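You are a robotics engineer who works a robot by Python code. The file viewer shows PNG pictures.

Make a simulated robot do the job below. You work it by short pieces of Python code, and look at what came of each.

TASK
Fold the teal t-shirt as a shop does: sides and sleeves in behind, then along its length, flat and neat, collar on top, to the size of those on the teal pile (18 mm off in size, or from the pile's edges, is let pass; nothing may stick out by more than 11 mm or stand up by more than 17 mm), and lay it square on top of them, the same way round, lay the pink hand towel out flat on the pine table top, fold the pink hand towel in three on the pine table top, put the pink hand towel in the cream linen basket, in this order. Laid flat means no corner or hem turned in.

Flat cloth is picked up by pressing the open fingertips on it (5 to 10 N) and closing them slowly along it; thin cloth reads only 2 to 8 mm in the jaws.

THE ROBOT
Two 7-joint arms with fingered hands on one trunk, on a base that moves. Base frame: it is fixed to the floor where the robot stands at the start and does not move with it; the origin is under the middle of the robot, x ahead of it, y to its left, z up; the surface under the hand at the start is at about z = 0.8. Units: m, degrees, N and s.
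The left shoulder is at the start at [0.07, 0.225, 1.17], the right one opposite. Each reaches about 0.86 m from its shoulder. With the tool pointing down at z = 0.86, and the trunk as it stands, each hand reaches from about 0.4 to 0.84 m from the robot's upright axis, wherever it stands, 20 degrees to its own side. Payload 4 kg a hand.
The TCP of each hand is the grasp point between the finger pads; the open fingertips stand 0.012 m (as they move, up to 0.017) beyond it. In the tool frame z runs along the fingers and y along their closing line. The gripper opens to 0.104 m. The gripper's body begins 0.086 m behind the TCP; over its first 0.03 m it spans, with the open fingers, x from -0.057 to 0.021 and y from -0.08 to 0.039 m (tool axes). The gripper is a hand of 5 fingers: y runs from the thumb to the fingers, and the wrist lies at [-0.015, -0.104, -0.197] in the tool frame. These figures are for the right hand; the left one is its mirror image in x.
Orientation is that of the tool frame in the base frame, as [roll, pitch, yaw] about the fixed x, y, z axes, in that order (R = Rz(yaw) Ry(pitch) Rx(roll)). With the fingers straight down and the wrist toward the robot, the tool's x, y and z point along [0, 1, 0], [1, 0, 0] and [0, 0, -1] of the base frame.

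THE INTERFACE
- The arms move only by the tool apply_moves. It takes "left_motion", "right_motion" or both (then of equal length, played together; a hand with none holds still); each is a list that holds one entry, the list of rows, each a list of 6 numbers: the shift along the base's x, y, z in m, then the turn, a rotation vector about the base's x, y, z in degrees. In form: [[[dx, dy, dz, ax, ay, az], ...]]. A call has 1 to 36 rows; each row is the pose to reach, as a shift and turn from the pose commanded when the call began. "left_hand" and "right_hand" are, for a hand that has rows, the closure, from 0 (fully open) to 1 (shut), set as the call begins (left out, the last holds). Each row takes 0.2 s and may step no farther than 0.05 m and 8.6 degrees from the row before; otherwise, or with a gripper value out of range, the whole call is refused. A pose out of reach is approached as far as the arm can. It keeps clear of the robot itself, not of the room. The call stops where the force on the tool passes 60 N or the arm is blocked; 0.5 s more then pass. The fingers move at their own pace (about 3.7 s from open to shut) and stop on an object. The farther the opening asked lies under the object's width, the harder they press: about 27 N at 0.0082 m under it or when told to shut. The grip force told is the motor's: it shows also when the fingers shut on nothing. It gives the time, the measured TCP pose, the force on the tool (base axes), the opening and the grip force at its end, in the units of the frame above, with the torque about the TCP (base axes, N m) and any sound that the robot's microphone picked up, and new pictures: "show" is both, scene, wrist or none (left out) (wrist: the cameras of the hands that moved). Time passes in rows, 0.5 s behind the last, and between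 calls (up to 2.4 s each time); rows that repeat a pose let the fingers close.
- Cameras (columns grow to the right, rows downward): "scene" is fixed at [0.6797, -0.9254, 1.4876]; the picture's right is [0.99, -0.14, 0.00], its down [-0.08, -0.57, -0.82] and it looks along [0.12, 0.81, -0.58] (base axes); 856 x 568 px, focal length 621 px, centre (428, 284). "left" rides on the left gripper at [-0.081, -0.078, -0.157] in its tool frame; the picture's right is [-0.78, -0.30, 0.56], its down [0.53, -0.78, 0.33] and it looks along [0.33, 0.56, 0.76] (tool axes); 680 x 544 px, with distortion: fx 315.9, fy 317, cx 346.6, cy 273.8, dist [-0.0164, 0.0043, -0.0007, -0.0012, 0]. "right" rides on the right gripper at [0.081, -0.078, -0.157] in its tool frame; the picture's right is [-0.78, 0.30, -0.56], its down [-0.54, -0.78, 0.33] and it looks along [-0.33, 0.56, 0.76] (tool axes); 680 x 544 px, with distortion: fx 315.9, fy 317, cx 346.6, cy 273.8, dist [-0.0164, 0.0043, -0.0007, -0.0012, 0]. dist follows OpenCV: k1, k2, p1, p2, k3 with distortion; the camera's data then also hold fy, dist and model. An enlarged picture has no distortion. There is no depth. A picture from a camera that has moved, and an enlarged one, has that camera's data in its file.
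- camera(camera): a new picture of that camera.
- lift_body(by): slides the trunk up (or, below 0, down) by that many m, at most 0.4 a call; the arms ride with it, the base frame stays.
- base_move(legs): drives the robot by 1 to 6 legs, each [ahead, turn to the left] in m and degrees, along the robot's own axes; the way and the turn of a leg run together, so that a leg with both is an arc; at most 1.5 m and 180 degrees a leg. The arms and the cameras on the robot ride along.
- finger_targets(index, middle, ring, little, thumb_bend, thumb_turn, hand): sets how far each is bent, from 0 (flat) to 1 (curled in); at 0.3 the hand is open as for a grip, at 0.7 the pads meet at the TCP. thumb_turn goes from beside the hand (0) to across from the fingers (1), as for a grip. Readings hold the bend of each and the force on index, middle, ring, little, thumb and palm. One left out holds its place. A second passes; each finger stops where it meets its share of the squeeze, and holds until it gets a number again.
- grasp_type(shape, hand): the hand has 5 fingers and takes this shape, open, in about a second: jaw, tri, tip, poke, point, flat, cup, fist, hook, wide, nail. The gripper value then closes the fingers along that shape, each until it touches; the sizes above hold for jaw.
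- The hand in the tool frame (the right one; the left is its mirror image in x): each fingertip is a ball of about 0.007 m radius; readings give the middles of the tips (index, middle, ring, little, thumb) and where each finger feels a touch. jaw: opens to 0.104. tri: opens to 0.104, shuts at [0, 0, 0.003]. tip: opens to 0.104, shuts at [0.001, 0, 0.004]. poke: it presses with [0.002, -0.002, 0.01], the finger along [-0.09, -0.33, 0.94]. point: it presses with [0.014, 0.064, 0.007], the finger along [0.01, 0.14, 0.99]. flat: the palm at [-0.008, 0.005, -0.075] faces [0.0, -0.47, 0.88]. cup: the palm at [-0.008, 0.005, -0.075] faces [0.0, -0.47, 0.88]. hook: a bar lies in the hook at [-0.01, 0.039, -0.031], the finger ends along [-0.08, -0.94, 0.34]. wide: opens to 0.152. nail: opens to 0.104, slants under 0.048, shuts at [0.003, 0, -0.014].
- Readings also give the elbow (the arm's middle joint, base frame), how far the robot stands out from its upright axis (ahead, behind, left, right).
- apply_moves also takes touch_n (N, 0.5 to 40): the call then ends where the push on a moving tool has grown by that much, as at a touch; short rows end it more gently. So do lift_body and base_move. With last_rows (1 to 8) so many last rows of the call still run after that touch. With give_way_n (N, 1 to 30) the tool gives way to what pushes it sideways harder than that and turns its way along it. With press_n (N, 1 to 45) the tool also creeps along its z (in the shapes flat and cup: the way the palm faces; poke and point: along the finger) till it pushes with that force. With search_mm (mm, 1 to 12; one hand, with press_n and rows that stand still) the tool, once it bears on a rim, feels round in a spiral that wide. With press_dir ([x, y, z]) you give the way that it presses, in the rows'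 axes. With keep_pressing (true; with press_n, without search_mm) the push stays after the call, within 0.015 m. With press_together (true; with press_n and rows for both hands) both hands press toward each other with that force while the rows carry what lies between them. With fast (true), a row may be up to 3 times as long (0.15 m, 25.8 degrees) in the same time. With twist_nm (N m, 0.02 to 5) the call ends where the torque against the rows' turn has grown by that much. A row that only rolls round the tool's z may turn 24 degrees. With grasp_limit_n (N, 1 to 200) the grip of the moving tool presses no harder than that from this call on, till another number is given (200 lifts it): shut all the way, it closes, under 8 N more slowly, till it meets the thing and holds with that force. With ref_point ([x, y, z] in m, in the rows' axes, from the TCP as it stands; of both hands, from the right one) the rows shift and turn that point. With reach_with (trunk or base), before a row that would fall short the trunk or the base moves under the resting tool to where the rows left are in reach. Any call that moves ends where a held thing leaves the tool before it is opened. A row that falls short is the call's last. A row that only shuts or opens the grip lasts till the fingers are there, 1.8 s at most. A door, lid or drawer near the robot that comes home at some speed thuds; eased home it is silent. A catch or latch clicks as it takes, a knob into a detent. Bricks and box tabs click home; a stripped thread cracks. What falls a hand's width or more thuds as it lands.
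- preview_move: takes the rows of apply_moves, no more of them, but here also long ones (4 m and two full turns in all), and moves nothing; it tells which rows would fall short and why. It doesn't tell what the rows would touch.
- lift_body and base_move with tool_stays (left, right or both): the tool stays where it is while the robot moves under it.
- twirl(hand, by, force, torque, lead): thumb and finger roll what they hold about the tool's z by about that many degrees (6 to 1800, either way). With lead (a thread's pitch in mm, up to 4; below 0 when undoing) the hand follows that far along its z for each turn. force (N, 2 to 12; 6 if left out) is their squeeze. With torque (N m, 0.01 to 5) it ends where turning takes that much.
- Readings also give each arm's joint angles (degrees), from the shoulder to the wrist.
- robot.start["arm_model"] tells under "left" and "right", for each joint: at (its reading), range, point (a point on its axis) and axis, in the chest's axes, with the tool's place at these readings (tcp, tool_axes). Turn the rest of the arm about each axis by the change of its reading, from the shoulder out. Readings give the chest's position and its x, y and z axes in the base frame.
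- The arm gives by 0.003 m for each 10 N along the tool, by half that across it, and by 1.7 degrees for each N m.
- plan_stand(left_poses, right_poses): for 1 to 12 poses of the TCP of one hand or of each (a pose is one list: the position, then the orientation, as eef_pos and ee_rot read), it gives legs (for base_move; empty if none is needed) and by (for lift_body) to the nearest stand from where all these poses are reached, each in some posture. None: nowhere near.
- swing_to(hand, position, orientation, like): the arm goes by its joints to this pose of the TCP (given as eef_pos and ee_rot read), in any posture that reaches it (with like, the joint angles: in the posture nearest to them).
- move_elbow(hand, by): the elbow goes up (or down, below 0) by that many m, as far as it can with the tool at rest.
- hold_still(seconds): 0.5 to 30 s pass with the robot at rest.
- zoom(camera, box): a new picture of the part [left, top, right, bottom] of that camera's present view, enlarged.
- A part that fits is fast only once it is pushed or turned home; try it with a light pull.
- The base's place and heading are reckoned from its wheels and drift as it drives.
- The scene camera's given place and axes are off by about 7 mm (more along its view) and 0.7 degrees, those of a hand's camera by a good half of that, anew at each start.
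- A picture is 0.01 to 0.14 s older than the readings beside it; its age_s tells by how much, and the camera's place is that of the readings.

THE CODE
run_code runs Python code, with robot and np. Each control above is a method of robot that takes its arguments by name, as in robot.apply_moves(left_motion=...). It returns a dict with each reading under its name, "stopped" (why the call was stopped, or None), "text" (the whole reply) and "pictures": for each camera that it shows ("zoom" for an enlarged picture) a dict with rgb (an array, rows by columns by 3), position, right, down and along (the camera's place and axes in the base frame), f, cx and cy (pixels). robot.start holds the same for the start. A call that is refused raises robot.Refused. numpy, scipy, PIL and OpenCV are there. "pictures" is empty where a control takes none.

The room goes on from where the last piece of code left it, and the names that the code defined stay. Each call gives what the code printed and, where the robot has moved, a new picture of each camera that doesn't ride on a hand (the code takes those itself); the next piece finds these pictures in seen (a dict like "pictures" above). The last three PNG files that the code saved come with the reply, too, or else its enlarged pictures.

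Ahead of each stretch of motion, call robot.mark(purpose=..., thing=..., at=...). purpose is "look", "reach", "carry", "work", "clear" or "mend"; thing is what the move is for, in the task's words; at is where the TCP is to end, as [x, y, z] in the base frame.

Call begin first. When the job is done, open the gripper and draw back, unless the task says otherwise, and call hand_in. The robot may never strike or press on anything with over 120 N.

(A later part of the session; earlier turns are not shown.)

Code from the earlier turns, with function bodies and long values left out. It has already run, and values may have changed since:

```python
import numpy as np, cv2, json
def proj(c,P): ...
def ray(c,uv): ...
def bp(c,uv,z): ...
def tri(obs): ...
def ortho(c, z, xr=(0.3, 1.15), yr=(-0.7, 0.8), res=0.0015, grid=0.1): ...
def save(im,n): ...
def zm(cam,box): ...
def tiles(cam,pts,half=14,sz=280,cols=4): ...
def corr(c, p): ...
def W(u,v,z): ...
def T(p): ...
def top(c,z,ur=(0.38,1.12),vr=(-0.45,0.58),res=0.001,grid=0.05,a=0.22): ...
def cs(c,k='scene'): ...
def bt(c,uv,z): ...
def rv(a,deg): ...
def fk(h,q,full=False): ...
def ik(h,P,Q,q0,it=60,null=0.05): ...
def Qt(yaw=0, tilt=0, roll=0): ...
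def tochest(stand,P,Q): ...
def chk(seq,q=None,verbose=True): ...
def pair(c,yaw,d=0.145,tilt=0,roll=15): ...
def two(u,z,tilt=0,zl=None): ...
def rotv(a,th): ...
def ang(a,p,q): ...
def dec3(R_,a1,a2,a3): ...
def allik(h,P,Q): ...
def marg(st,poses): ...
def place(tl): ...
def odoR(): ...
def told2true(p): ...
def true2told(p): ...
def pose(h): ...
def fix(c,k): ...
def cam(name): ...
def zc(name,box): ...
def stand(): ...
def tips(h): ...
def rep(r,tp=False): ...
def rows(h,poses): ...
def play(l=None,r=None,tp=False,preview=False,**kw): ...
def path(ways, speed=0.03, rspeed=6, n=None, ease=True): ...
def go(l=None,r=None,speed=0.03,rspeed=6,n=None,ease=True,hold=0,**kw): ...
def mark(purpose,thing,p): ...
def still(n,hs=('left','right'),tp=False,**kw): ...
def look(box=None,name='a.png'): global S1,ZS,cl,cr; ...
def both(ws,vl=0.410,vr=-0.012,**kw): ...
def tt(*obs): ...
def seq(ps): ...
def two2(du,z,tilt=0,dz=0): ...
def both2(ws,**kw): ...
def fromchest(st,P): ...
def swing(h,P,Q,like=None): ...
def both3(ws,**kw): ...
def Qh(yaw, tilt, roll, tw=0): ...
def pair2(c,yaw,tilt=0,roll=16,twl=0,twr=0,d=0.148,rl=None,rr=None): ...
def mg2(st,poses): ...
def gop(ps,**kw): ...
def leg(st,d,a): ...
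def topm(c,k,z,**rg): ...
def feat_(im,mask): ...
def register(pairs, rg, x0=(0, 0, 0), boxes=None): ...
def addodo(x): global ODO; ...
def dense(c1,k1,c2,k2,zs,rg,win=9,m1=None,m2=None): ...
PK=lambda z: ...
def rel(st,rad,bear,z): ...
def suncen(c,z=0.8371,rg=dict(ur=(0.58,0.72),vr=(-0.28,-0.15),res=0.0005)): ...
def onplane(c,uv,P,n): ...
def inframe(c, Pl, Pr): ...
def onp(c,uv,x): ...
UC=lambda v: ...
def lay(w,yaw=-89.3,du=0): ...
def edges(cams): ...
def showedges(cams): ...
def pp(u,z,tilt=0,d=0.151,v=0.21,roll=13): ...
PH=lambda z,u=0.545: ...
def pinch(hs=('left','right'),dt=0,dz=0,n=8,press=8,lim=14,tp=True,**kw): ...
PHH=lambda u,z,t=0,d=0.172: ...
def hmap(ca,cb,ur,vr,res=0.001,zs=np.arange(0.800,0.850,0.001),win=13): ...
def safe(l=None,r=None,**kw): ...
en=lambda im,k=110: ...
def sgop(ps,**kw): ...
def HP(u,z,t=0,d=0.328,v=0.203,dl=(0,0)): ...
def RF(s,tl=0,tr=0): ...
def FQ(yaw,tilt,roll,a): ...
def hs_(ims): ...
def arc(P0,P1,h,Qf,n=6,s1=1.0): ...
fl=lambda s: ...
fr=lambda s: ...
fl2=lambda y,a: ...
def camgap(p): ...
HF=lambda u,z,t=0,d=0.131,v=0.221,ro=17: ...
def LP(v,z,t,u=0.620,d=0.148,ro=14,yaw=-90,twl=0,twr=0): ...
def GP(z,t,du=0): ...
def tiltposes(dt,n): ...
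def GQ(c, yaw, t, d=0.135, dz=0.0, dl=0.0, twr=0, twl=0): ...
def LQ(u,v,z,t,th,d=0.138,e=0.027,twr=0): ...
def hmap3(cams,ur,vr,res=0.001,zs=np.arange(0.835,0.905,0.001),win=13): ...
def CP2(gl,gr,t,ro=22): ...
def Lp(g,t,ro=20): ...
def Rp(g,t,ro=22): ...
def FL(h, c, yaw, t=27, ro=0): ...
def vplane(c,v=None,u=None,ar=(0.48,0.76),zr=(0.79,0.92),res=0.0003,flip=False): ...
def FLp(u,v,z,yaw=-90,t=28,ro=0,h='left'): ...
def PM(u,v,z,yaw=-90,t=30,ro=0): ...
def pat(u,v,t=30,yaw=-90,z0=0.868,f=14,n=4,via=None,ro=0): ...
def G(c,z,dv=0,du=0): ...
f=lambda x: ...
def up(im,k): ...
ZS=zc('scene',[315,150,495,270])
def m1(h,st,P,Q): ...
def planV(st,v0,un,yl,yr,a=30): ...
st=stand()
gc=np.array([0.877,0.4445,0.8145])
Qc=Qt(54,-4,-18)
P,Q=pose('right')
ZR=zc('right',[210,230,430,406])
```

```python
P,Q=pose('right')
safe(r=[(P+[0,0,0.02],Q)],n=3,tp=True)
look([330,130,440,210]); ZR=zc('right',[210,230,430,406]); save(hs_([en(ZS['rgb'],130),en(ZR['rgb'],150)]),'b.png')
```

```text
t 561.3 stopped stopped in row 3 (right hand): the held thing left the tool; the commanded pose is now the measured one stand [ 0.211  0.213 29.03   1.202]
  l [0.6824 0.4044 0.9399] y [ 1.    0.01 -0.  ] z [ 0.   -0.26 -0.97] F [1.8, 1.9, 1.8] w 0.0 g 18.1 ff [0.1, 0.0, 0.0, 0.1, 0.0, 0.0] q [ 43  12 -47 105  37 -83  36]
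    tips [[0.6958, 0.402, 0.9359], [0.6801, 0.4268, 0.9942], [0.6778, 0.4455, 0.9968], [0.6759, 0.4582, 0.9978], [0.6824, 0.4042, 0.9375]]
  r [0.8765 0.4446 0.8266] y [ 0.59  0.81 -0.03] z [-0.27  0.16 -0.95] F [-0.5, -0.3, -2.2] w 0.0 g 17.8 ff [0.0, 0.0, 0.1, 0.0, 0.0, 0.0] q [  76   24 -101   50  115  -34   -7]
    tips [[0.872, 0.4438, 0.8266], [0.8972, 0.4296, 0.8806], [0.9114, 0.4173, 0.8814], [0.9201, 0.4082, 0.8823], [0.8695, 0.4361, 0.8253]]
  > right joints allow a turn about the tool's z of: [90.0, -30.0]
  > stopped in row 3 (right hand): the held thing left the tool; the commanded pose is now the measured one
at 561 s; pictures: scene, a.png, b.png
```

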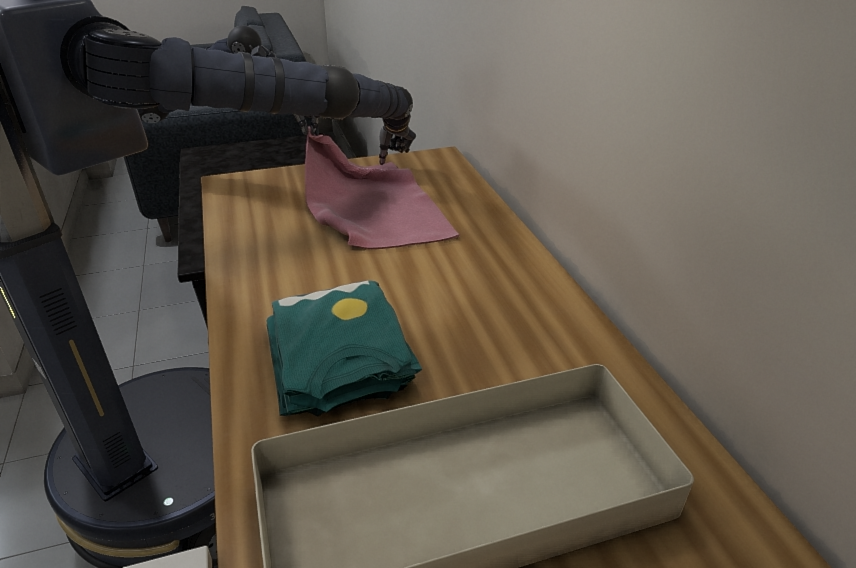

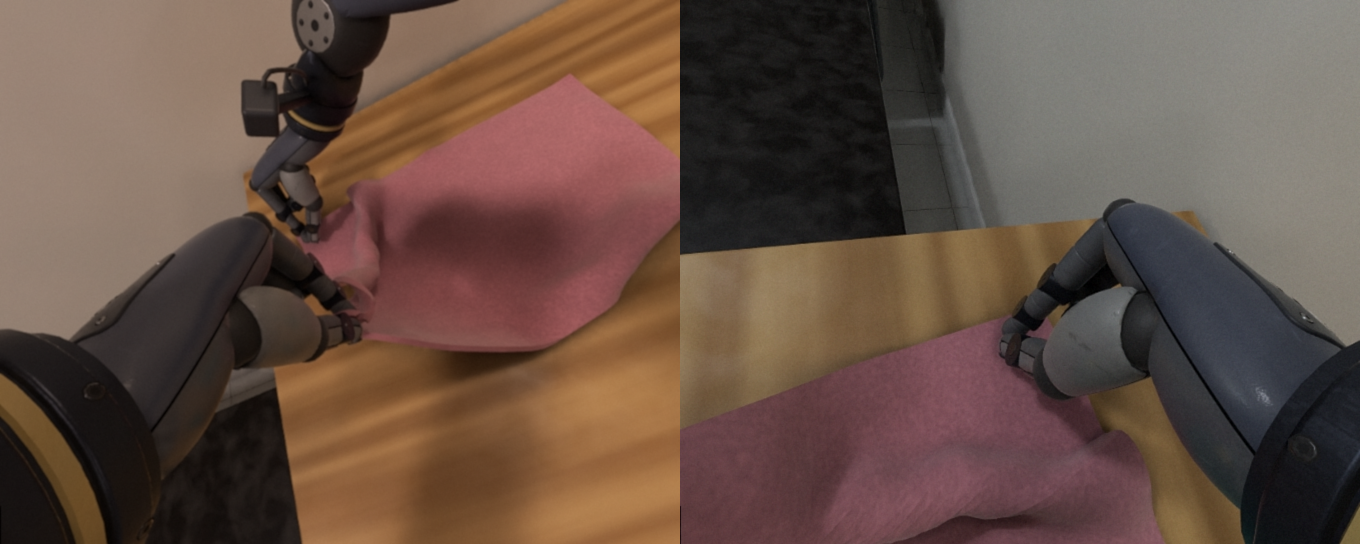

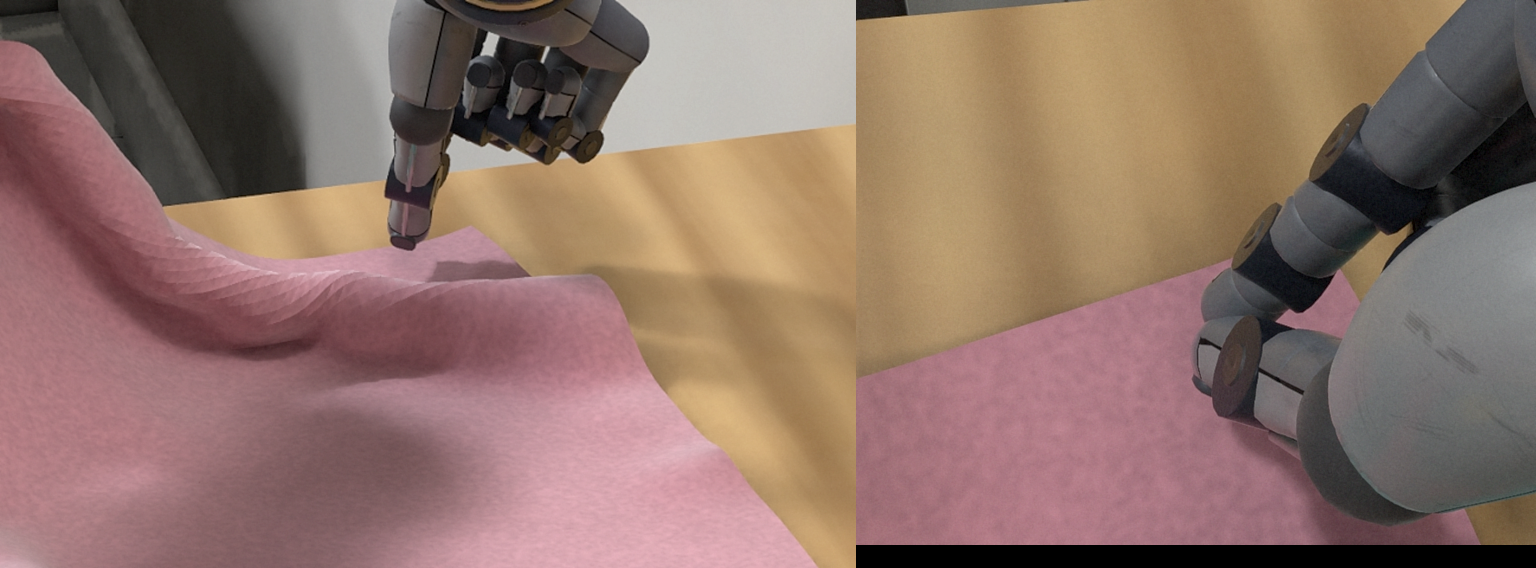

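```python
print('C',bt(ZS,(471,226),0.807),bt(ZR,(340,270),0.806),bt(ZR,(100,345),0.806),bt(ZR,(520,290),0.806))
Qc=Qt(47,1.5,-18); d=np.array([np.cos(np.radians(47)),np.sin(np.radians(47)),0])
ci=np.array([0.8895,0.4425,0]); gc=ci-d*0.030+[0,0,0.8165]
print(gc,m1('right',stand(),gc,Qc))
mark('mend','pink hand towel: the second corner',gc)
P,Q=pose('right')
safe(r=[((P+gc)/2+[0,0,0.012],Qt(50,0,-18)),(gc+[0,0,0.012],Qc)],n=7,right_hand=0.56)
play(r=[(gc+[0,0,0.004],Qc)]+[(gc-[0,0,0.001],Qc)]*3,press_n=9,press_dir=[0,0,-1],tp=True)
look([330,130,440,210]); ZR=zc('right',[210,230,430,406]); save(hs_([en(ZS['rgb'],130),en(ZR['rgb'],150)]),'b.png')
```

```text
C [0.9008 0.4637 0.807 ] [0.8718 0.4598 0.806 ] [0.8219 0.4549 0.806 ] [0.9107 0.4468 0.806 ]
[0.86904005 0.42055939 0.8165    ] 49
t 563.3 stopped None stand [ 0.211  0.213 29.03   1.202]
  l [0.6825 0.4043 0.9396] y [ 1.    0.01 -0.  ] z [ 0.   -0.26 -0.97] F [1.6, 1.8, 2.1] w 0.0 g 17.8 ff [0.1, 0.0, 0.1, 0.1, 0.1, 0.1] q [ 43  12 -47 105  37 -83  36]
  r [0.8686 0.4205 0.8292] y [0.68 0.73 0.03] z [-0.21  0.23 -0.95] F [0.4, -0.6, -1.3] w 0.0462 g 0.1 ff [0.1, 0.1, 0.0, 0.0, 0.1, 0.0] q [  81   32 -112   66  103  -21   16]
  > right joints allow a turn about the tool's z of: [0.0, 0.0]
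t 564.6 stopped None stand [ 0.211  0.213 29.03   1.202]
  l [0.6809 0.4034 0.9403] y [1.   0.01 0.  ] z [ 0.   -0.26 -0.97] F [0.8, 0.3, 0.8] w 0.0 g 17.7 ff [0.0, 0.0, 0.0, 0.0, 0.0, 0.1] q [ 43  12 -47 105  37 -83  36]
    tips [[0.6943, 0.4011, 0.9363], [0.6785, 0.4258, 0.9946], [0.6762, 0.4446, 0.9972], [0.6743, 0.4572, 0.9982], [0.6809, 0.4033, 0.9379]]
  r [0.8705 0.4206 0.8133] y [0.68 0.73 0.03] z [-0.21  0.23 -0.95] F [0.4, -2.5, 11.8] w 0.0454 g 6.9 ff [0.0, 0.0, 0.0, 0.0, 0.0, 0.0] q [  78   30 -109   62  104  -21   12]
    tips [[0.8883, 0.4424, 0.8115], [0.8842, 0.4009, 0.8565], [0.8945, 0.3863, 0.8588], [0.9027, 0.3773, 0.8609], [0.848, 0.3995, 0.8098]]
  > right joints allow a turn about the tool's z of: [0.0, 0.0]
at 565 s; pictures: scene, a.png, b.png
```

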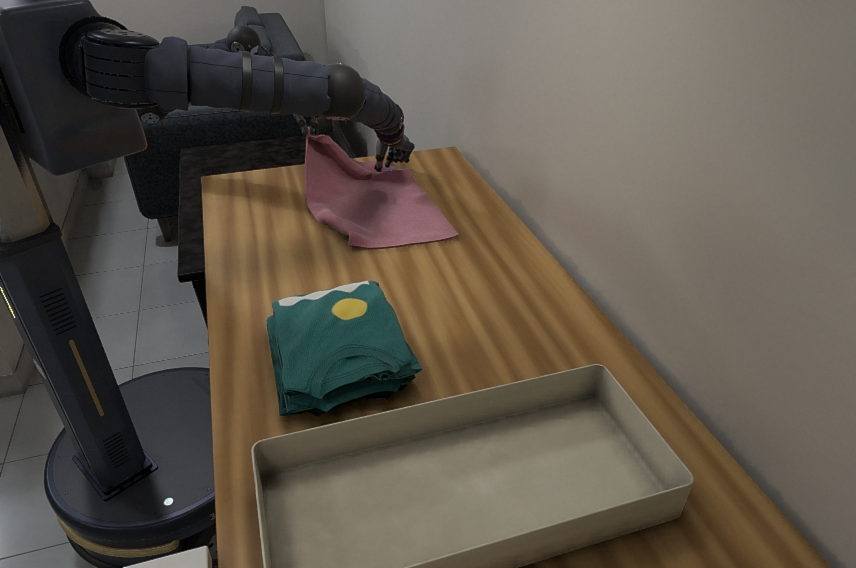

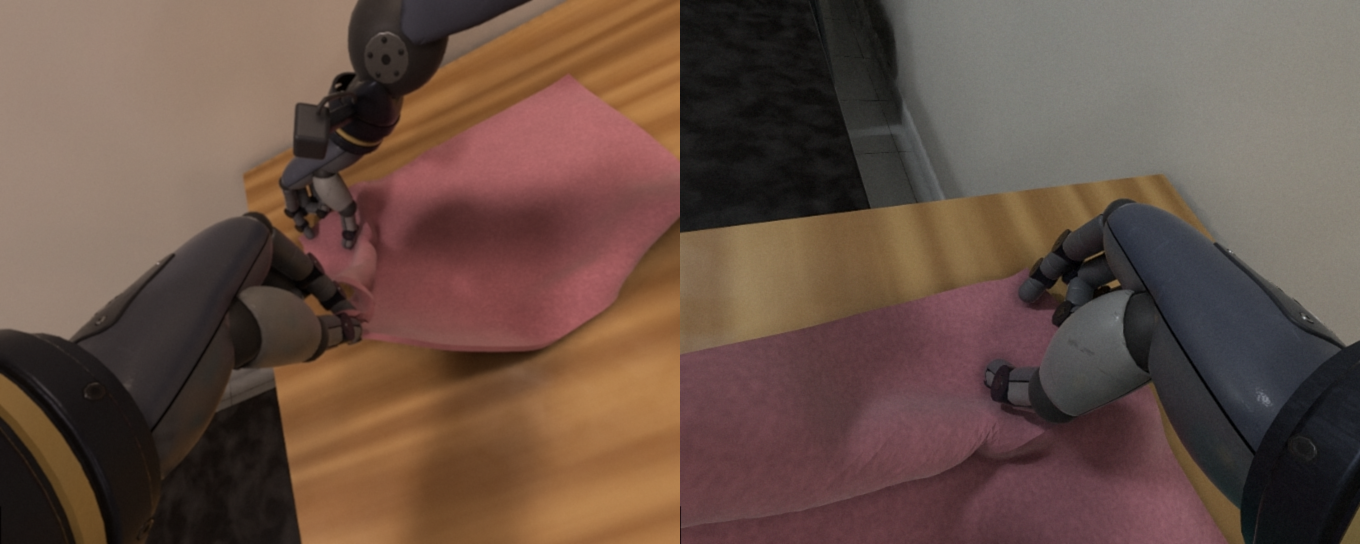

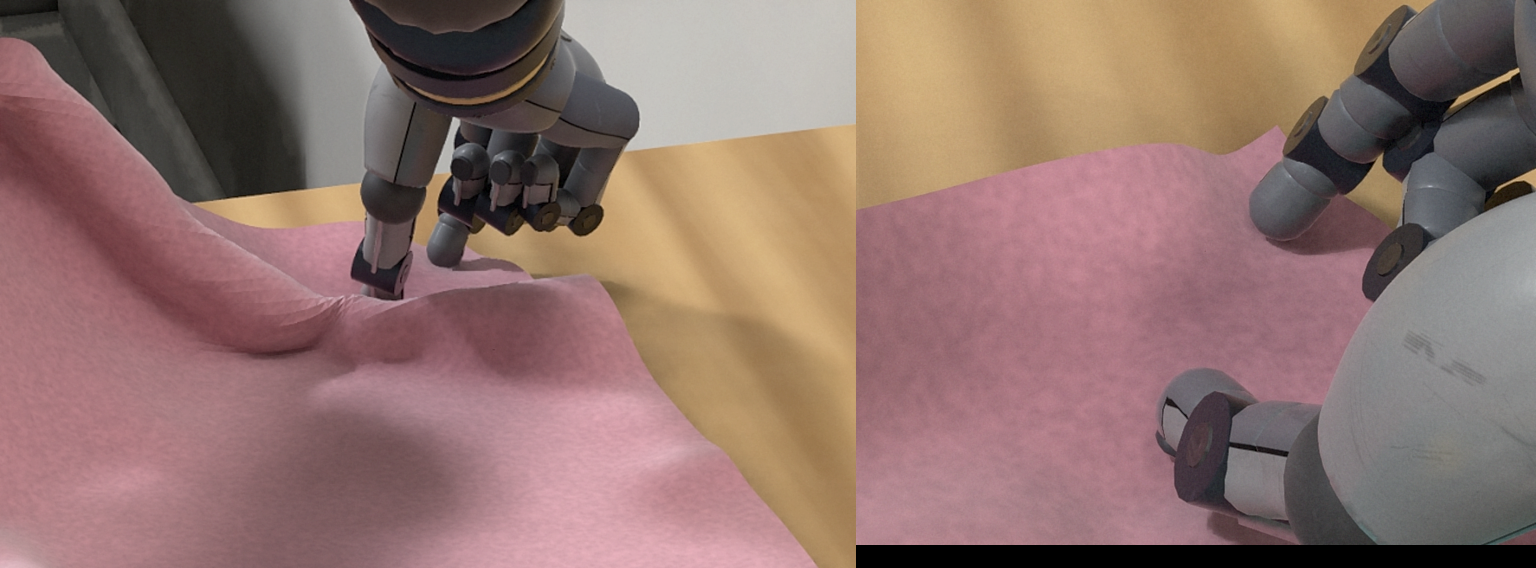

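```python
still(3,hs=('right',),right_hand=1,grasp_limit_n=18,press_n=9,press_dir=[0,0,-1],tp=True)
look([330,130,440,210]); ZR=zc('right',[210,230,430,406]); save(hs_([en(ZS['rgb'],130),en(ZR['rgb'],150)]),'b.png')
```

```text
t 566.4 stopped None stand [ 0.211  0.213 29.03   1.202]
  l [0.6813 0.4039 0.9405] y [1.   0.01 0.  ] z [ 0.   -0.26 -0.97] F [1.5, 0.3, 1.6] w 0.0 g 17.8 ff [0.0, 0.0, 0.0, 0.0, 0.0, 0.0] q [ 43  12 -47 105  37 -83  36]
    tips [[0.6947, 0.4015, 0.9365], [0.6789, 0.4262, 0.9948], [0.6766, 0.445, 0.9974], [0.6747, 0.4577, 0.9984], [0.6813, 0.4037, 0.9381]]
  r [0.8701 0.4216 0.811 ] y [0.68 0.73 0.03] z [-0.21  0.24 -0.95] F [-1.1, -2.2, 9.3] w 0.0151 g 18.1 ff [0.1, 0.1, 0.0, 0.0, 0.0, 0.0] q [  78   30 -109   62  104  -21   12]
    tips [[0.8739, 0.4281, 0.8103], [0.8874, 0.4, 0.8642], [0.8985, 0.3866, 0.8644], [0.906, 0.3782, 0.8665], [0.8618, 0.4163, 0.8107]]
  > right joints allow a turn about the tool's z of: [0.0, 0.0]
at 566 s; pictures: scene, a.png, b.png
```

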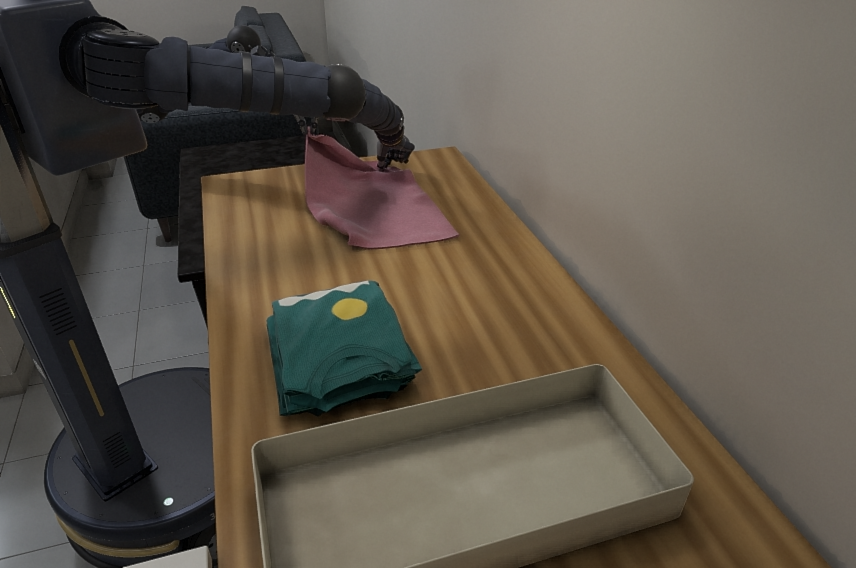

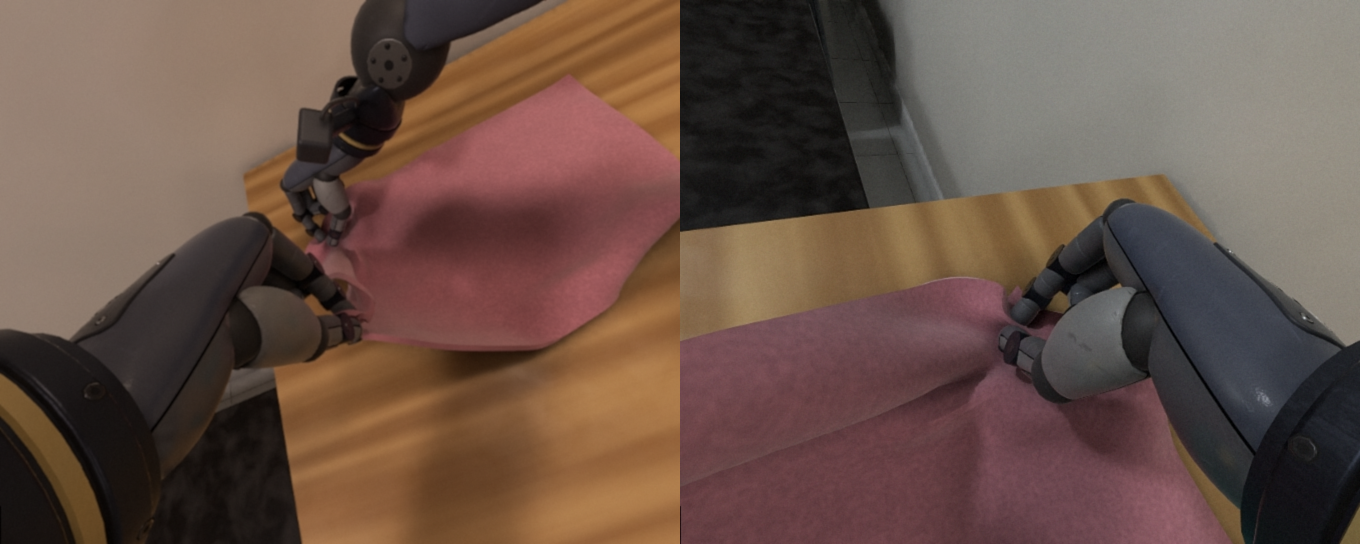

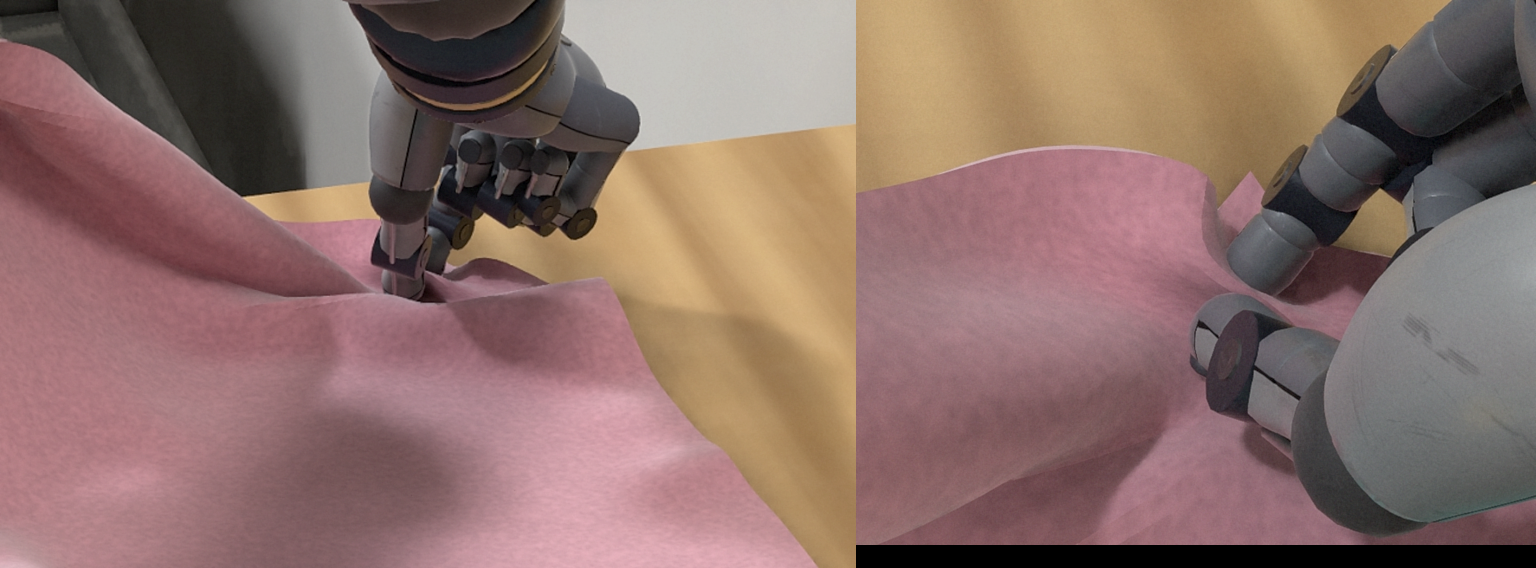

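```python
P,Q=pose('right')
play(r=[(P+[0,0,z],Q) for z in (0.001,0.003,0.006,0.012,0.022,0.035)],tp=True)
look([330,130,440,210]); ZR=zc('right',[210,230,430,406]); save(hs_([en(ZS['rgb'],130),en(ZR['rgb'],150)]),'b.png')
```

```text
t 568.0 stopped None stand [ 0.211  0.213 29.03   1.202]
  l [0.6824 0.4042 0.9399] y [ 1.    0.01 -0.  ] z [ 0.   -0.26 -0.97] F [0.9, 0.1, 0.6] w 0.0 g 17.8 ff [0.0, 0.0, 0.0, 0.0, 0.0, 0.1] q [ 43  12 -47 105  37 -83  36]
    tips [[0.6959, 0.4018, 0.9359], [0.6802, 0.4265, 0.9942], [0.6778, 0.4453, 0.9968], [0.676, 0.458, 0.9978], [0.6824, 0.404, 0.9375]]
  r [0.8692 0.4201 0.8393] y [0.68 0.73 0.03] z [-0.21  0.23 -0.95] F [-1.0, -1.8, -1.7] w 0.0087 g 17.8 ff [0.0, 0.1, 0.1, 0.1, 0.0, 0.0] q [  82   32 -111   67  101  -22   18]
    tips [[0.8737, 0.4252, 0.8384], [0.8866, 0.399, 0.8927], [0.8978, 0.3855, 0.8928], [0.9053, 0.3771, 0.8951], [0.861, 0.4149, 0.8379]]
  > right joints allow a turn about the tool's z of: [0.0, 0.0]
at 568 s; pictures: scene, a.png, b.png
```

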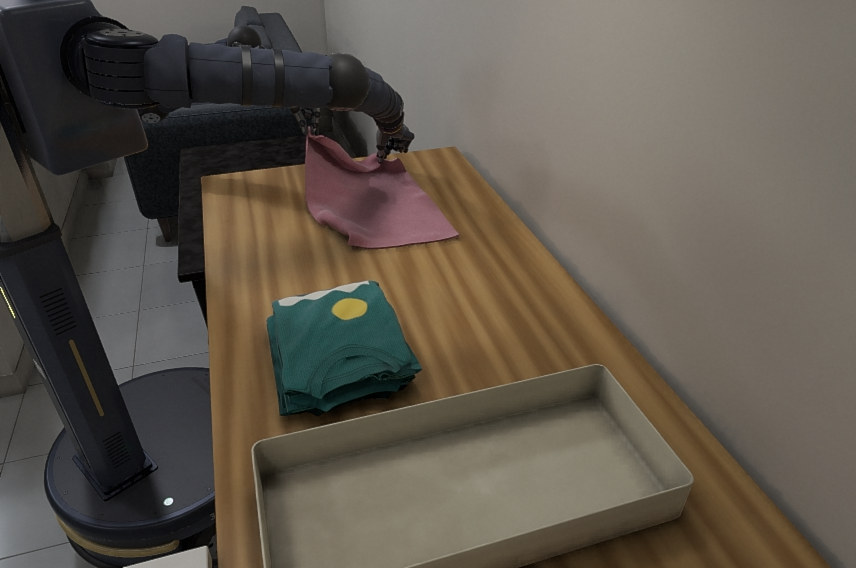

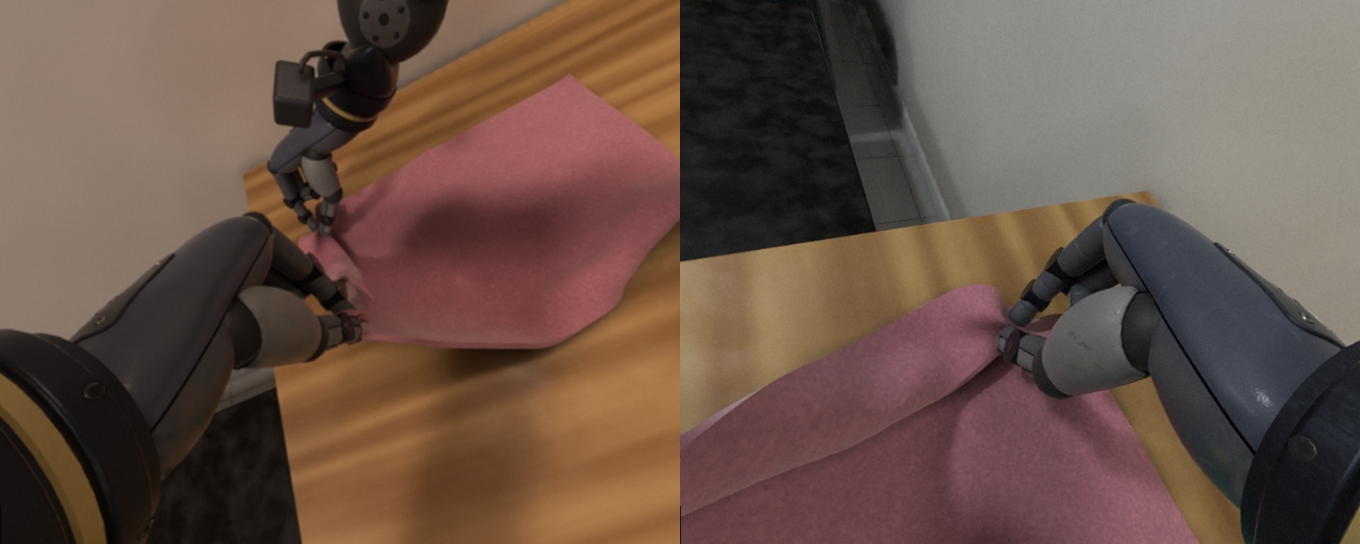

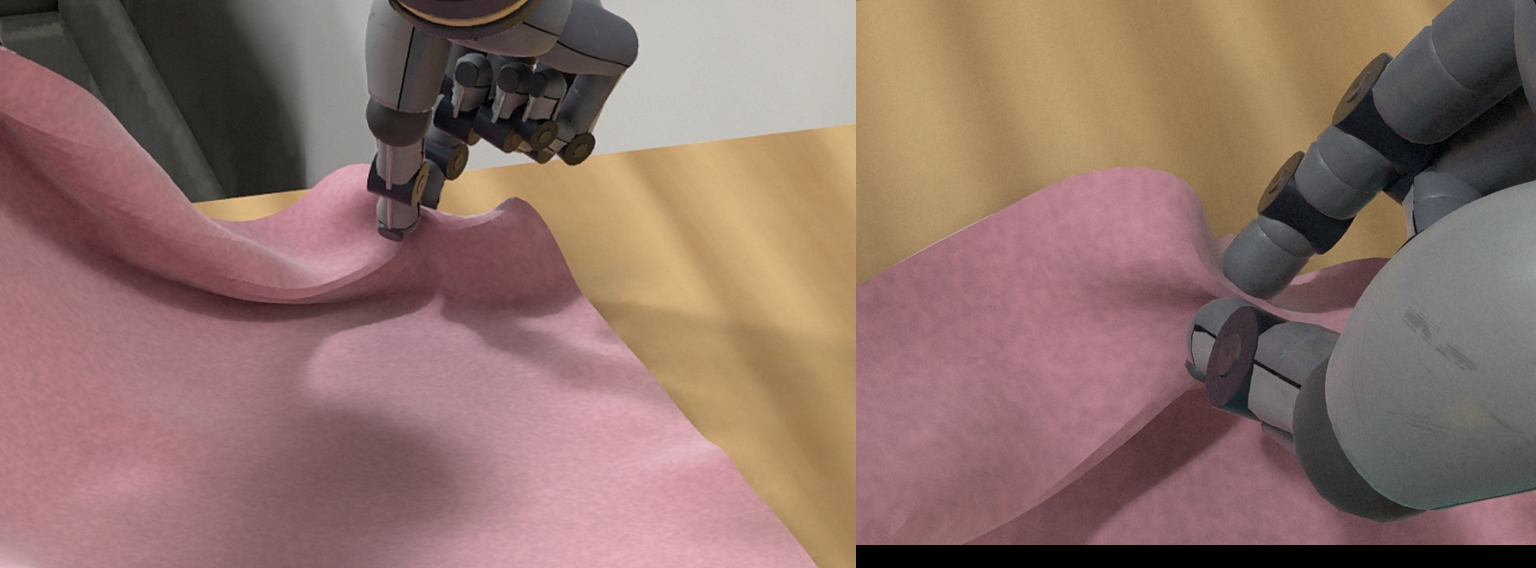

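```python
st=stand()
wl=[(np.array([0.695,0.40,0.99]),Qt(0,8,13)),(np.array([0.725,0.385,1.06]),Qt(0,18,10))]
wr=[(np.array([0.885,0.345,0.95]),Qt(38,10,-16)),(np.array([0.87,0.215,1.04]),Qt(22,18,-12))]
for a,b in zip(wl,wr): print(round(np.linalg.norm(a[0]-b[0]),3),round(camgap({'left':a,'right':b}),3),mg2(st,{'left':a,'right':b}),mg2((st[0],st[1],0,st[3]),{'left':a,'right':b}))
def TP(u,z,t,d=0.235,v=0.21,ro=10,tw=0):
    return {'left':(np.array([u,v+d/2,z]),Qh(0,t,ro,-tw)),'right':(np.array([u,v-d/2,z]),Qh(0,t,-ro,tw))}
for cz in (1.25,1.3,1.35):
    s_=(st[0],st[1],0,cz)
    print(cz,[mg2(s_,TP(*x)) for x in ((0.93,1.27,45),(0.93,1.27,30),(0.8,1.12,35),(0.65,0.96,35),(0.53,0.83,35),(0.51,0.82,30),(0.91,0.815,0))],round(camgap(TP(0.9,1,0)),3))
```

```text
0.202 0.197 [35, 52] [10, 27]
0.224 0.184 [35, 27] [10, 53]
1.25 [[46, 46], [55, 55], [19, 19], [6, 6], [19, 19], [18, 17], [42, 42]] 0.13
1.3 [[45, 44], [52, 52], [21, 20], [13, 13], [30, 30], [28, 28], [31, 32]] 0.13
1.35 [[44, 44], [51, 50], [24, 24], [22, 22], [41, 41], [39, 39], [14, 14]] 0.13
at 568 s; pictures: none, as the robot has not moved
```

```python
wl=[(np.array([0.71,0.405,0.985]),Qt(0,8,13)),(np.array([0.80,0.385,1.05]),Qt(0,20,10))]
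wr=[(np.array([0.888,0.345,0.945]),Qt(38,10,-16)),(np.array([0.885,0.18,1.04]),Qt(18,20,-12))]
for a,b in zip(wl,wr): print(round(np.linalg.norm(a[0]-b[0]),3),round(camgap({'left':a,'right':b}),3),mg2(st,{'left':a,'right':b}),mg2((st[0],st[1],0,st[3]),{'left':a,'right':b}))
mark('carry','pink hand towel',wr[-1][0])
safe(l=wl,r=wr,speed=0.025,tp=True)
look([280,40,520,280]); save(en(ZS['rgb'],130),'b.png')
```

```text
0.192 0.187 [39, 53] [13, 26]
0.222 0.168 [37, 27] [24, 52]
t 571.7 stopped None stand [ 0.211  0.213 29.03   1.203]
  l [0.8   0.385 1.05 ] y [ 0.94 -0.    0.35] z [ 0.34 -0.17 -0.92] F [-1.2, 0.3, 0.4] w 0.0 g 17.7 ff [0.0, 0.1, 0.0, 0.1, 0.0, 0.0] q [ 58   3 -50  93  28 -70  35]
    tips [[0.8123, 0.3835, 1.0505], [0.7786, 0.4026, 1.1018], [0.7752, 0.4212, 1.1051], [0.7729, 0.4337, 1.1064], [0.8008, 0.3851, 1.0477]]
  r [0.8854 0.1805 1.0403] y [0.89 0.3  0.34] z [ 0.25  0.3  -0.92] F [0.5, 0.1, -1.6] w 0.0056 g 17.9 ff [0.1, 0.1, 0.1, 0.0, 0.0, 0.0] q [ 104   80 -110  118   42  -43   74]
    tips [[0.8932, 0.1836, 1.0406], [0.872, 0.1538, 1.0923], [0.8748, 0.1366, 1.0936], [0.8763, 0.1256, 1.0965], [0.8776, 0.1795, 1.0355]]
  > left joints allow a turn about the tool's z of: [120.0, -60.0]
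  > right joints allow a turn about the tool's z of: [120.0, -20.0]
at 572 s; pictures: scene, a.png, b.png
```

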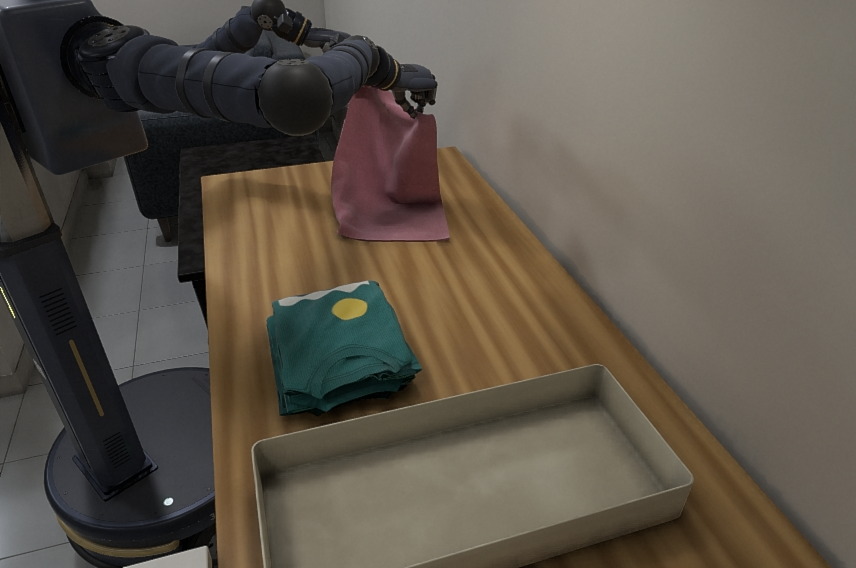

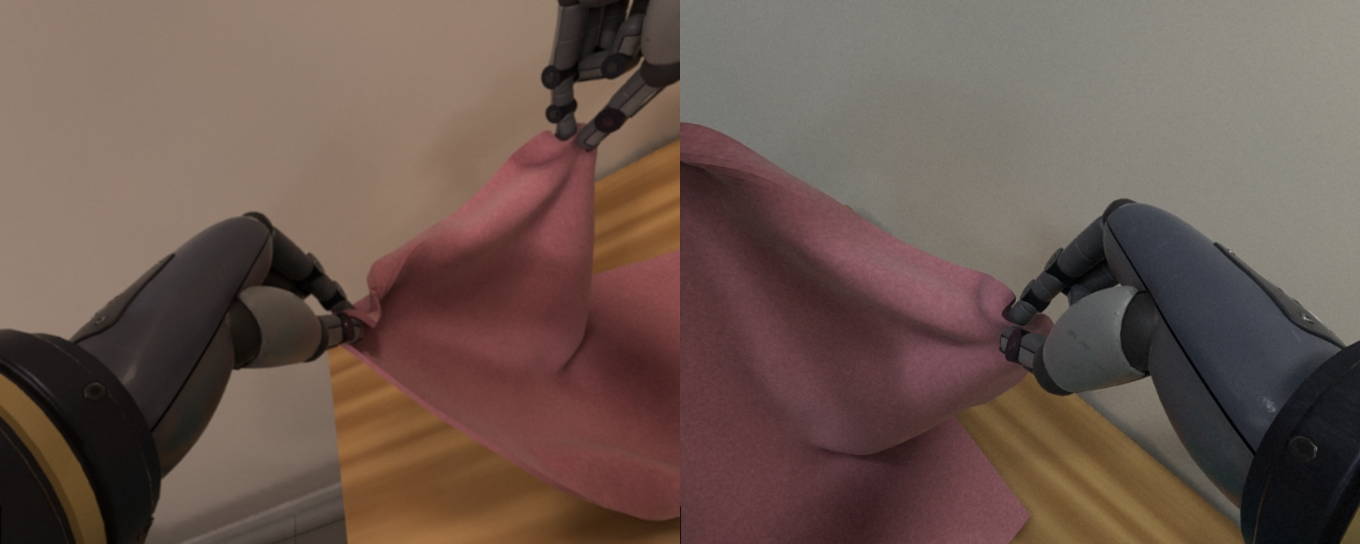

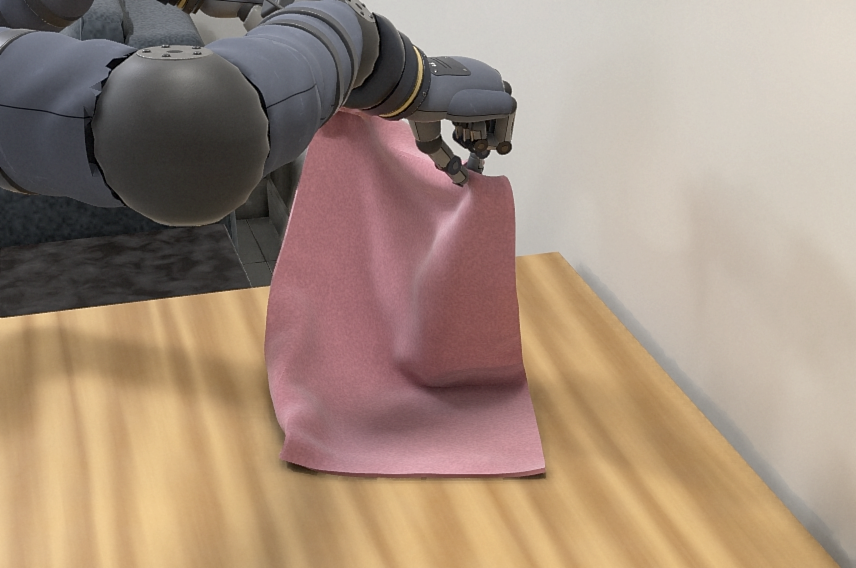

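```python
rep(robot.base_move(legs=[[0,-29]],tool_stays='both'))
rep(robot.lift_body(by=0.11))
look([280,20,520,280]); save(en(ZS['rgb'],130),'b.png')
```

```text
t 577.2 stopped None stand [0.214 0.205 0.23  1.202]
  l [0.8006 0.3837 1.0503] y [ 0.94 -0.    0.35] z [ 0.34 -0.18 -0.92] F [3.4, -0.2, 0.9] w 0.0 g 18.1 ff [0.0, 0.1, 0.0, 0.1, 0.0, 0.0] q [ 42  38 -30 120  28 -80  46]
  r [0.8853 0.1798 1.0396] y [0.9  0.29 0.33] z [ 0.25  0.3  -0.92] F [-0.4, -0.9, -0.6] w 0.0056 g 18.2 ff [0.0, 0.0, 0.0, 0.0, 0.1, 0.0] q [ 101   31 -109   92   50  -33   75]
t 579.2 stopped None stand [0.214 0.205 0.23  1.311]
  l [0.801  0.3839 1.1594] y [ 0.94 -0.    0.34] z [ 0.34 -0.18 -0.92] F [1.5, -0.5, -0.6] w 0.0 g 17.8 ff [0.0, 0.0, 0.0, 0.1, 0.1, 0.1] q [ 42  38 -30 120  28 -80  46]
  r [0.8861 0.1804 1.1488] y [0.9  0.29 0.33] z [ 0.25  0.3  -0.92] F [-0.4, -0.6, -1.5] w 0.0056 g 17.9 ff [0.0, 0.1, 0.0, 0.0, 0.1, 0.1] q [ 101   31 -109   92   50  -33   75]
at 580 s; pictures: scene, a.png, b.png
```

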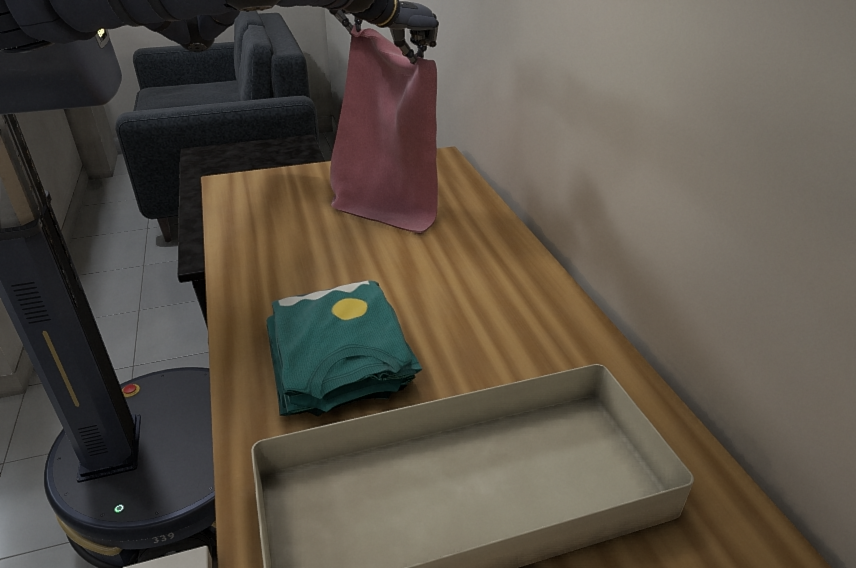

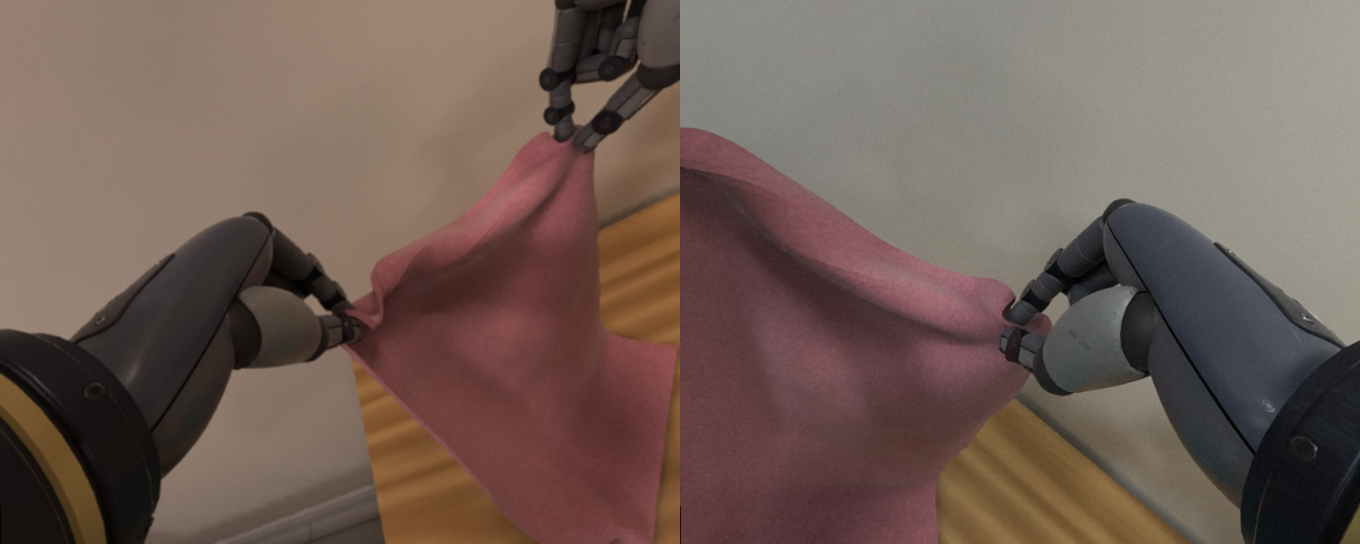

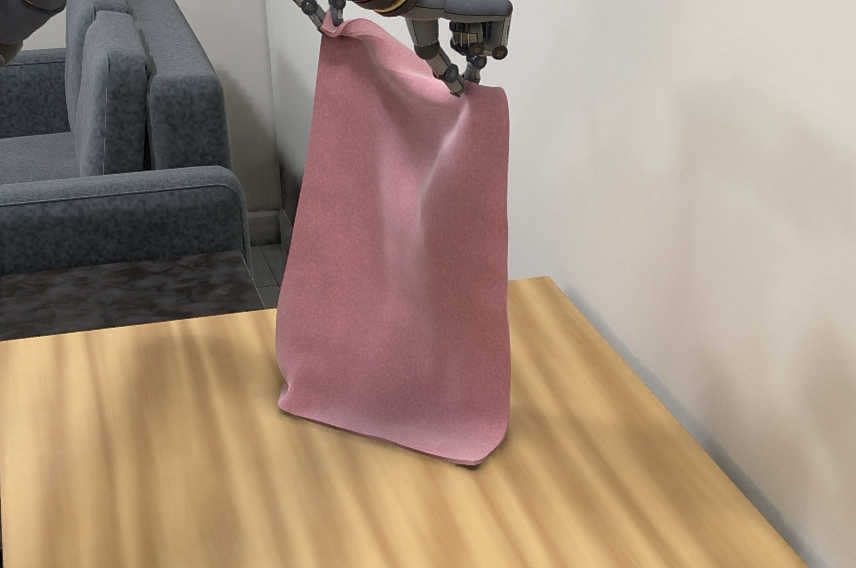

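```python
p=TP(0.92,1.27,38,d=0.232)
mark('carry','pink hand towel',p['right'][0])
sgop([p],speed=0.02)
look([330,0,520,280]); save(en(ZS['rgb'],130),'b.png')
```

```text
t 582.5 stopped None stand [0.214 0.205 0.23  1.313]
  l [0.9193 0.3253 1.2711] y [ 0.79 -0.    0.62] z [ 0.61 -0.18 -0.78] F [1.7, -1.0, -0.1] w 0.0 g 17.6 ff [0.0, 0.0, 0.0, 0.0, 0.0, 0.0] q [ 58  23 -35 100  15 -68  42]
  r [0.9193 0.0935 1.2708] y [ 0.79 -0.    0.61] z [ 0.6   0.17 -0.78] F [0.5, 0.4, -1.0] w 0.0053 g 17.6 ff [0.1, 0.0, 0.1, 0.1, 0.0, 0.0] q [ 104   40 -100  100   26  -52   91]
  > left joints allow a turn about the tool's z of: [200.0, -110.0]
  > right joints allow a turn about the tool's z of: [140.0, -360.0]
at 583 s; pictures: scene, a.png, b.png
```

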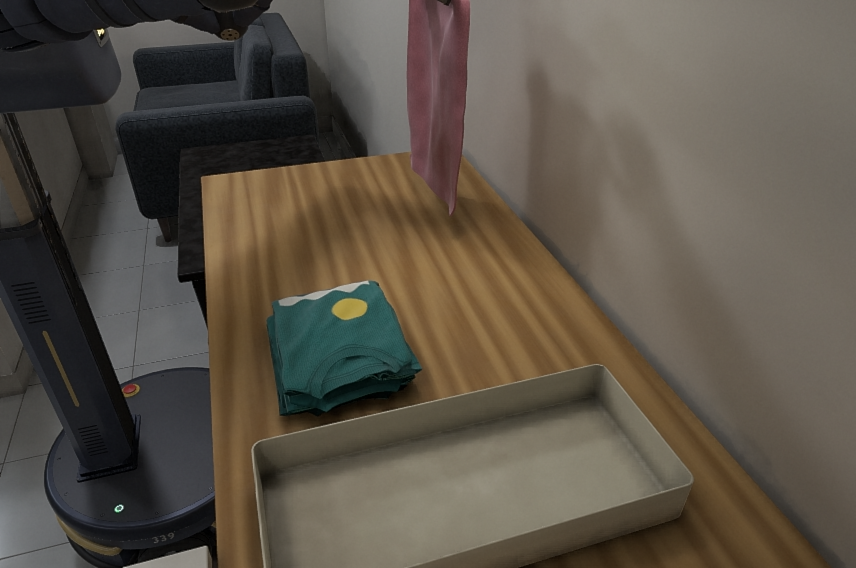

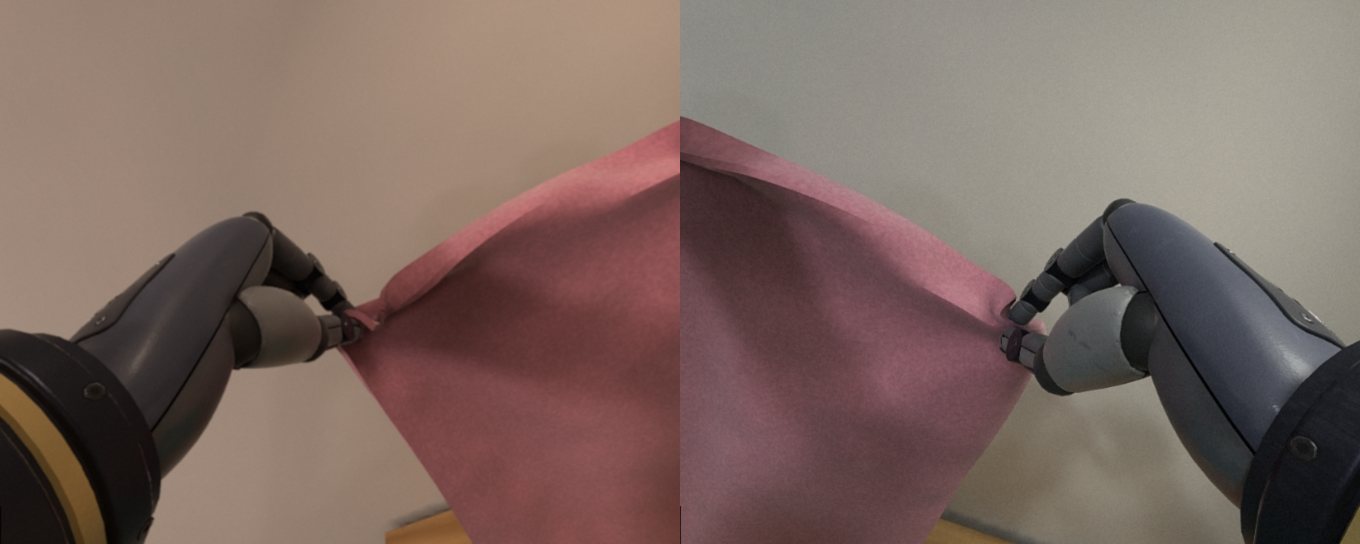

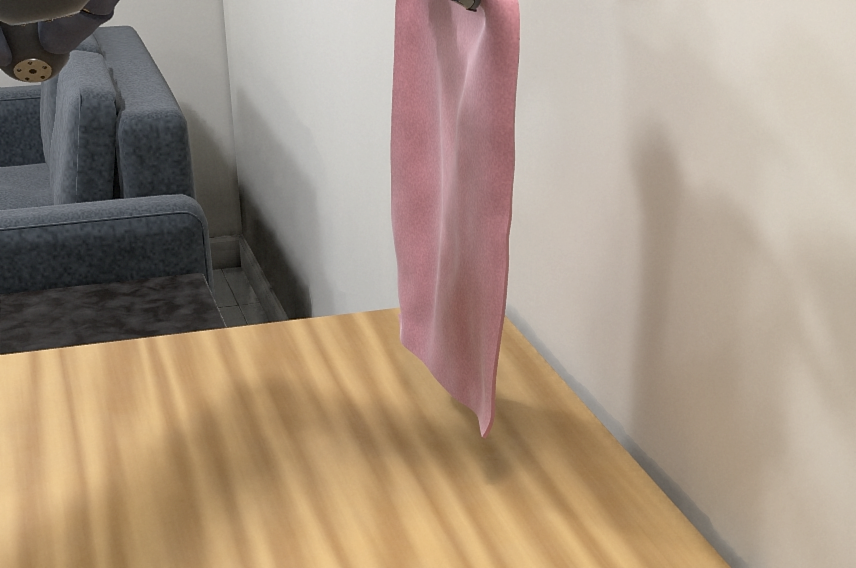

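```python
def onv(c,uv,v):
    o=T(c['position']); d=T(bp(c,uv,0.0))-o; return np.round(o+d*(v-o[1])/d[1],4)
print('B',[onv(ZS,(486,436),v).tolist() for v in (0.05,0.07,0.09)],'shadow',bt(ZS,(495,478),0.801))
print('D',[onv(ZS,(402,342),v).tolist() for v in (0.31,0.33,0.35)])
```

```text
B [[0.926, 0.05, 0.8605], [0.9336, 0.07, 0.8488], [0.9411, 0.09, 0.8372]] shadow [0.9425 0.062  0.801 ]
D [[0.9135, 0.31, 0.853], [0.9194, 0.33, 0.8435], [0.9252, 0.35, 0.834]]
at 583 s; pictures: none, as the robot has not moved
```

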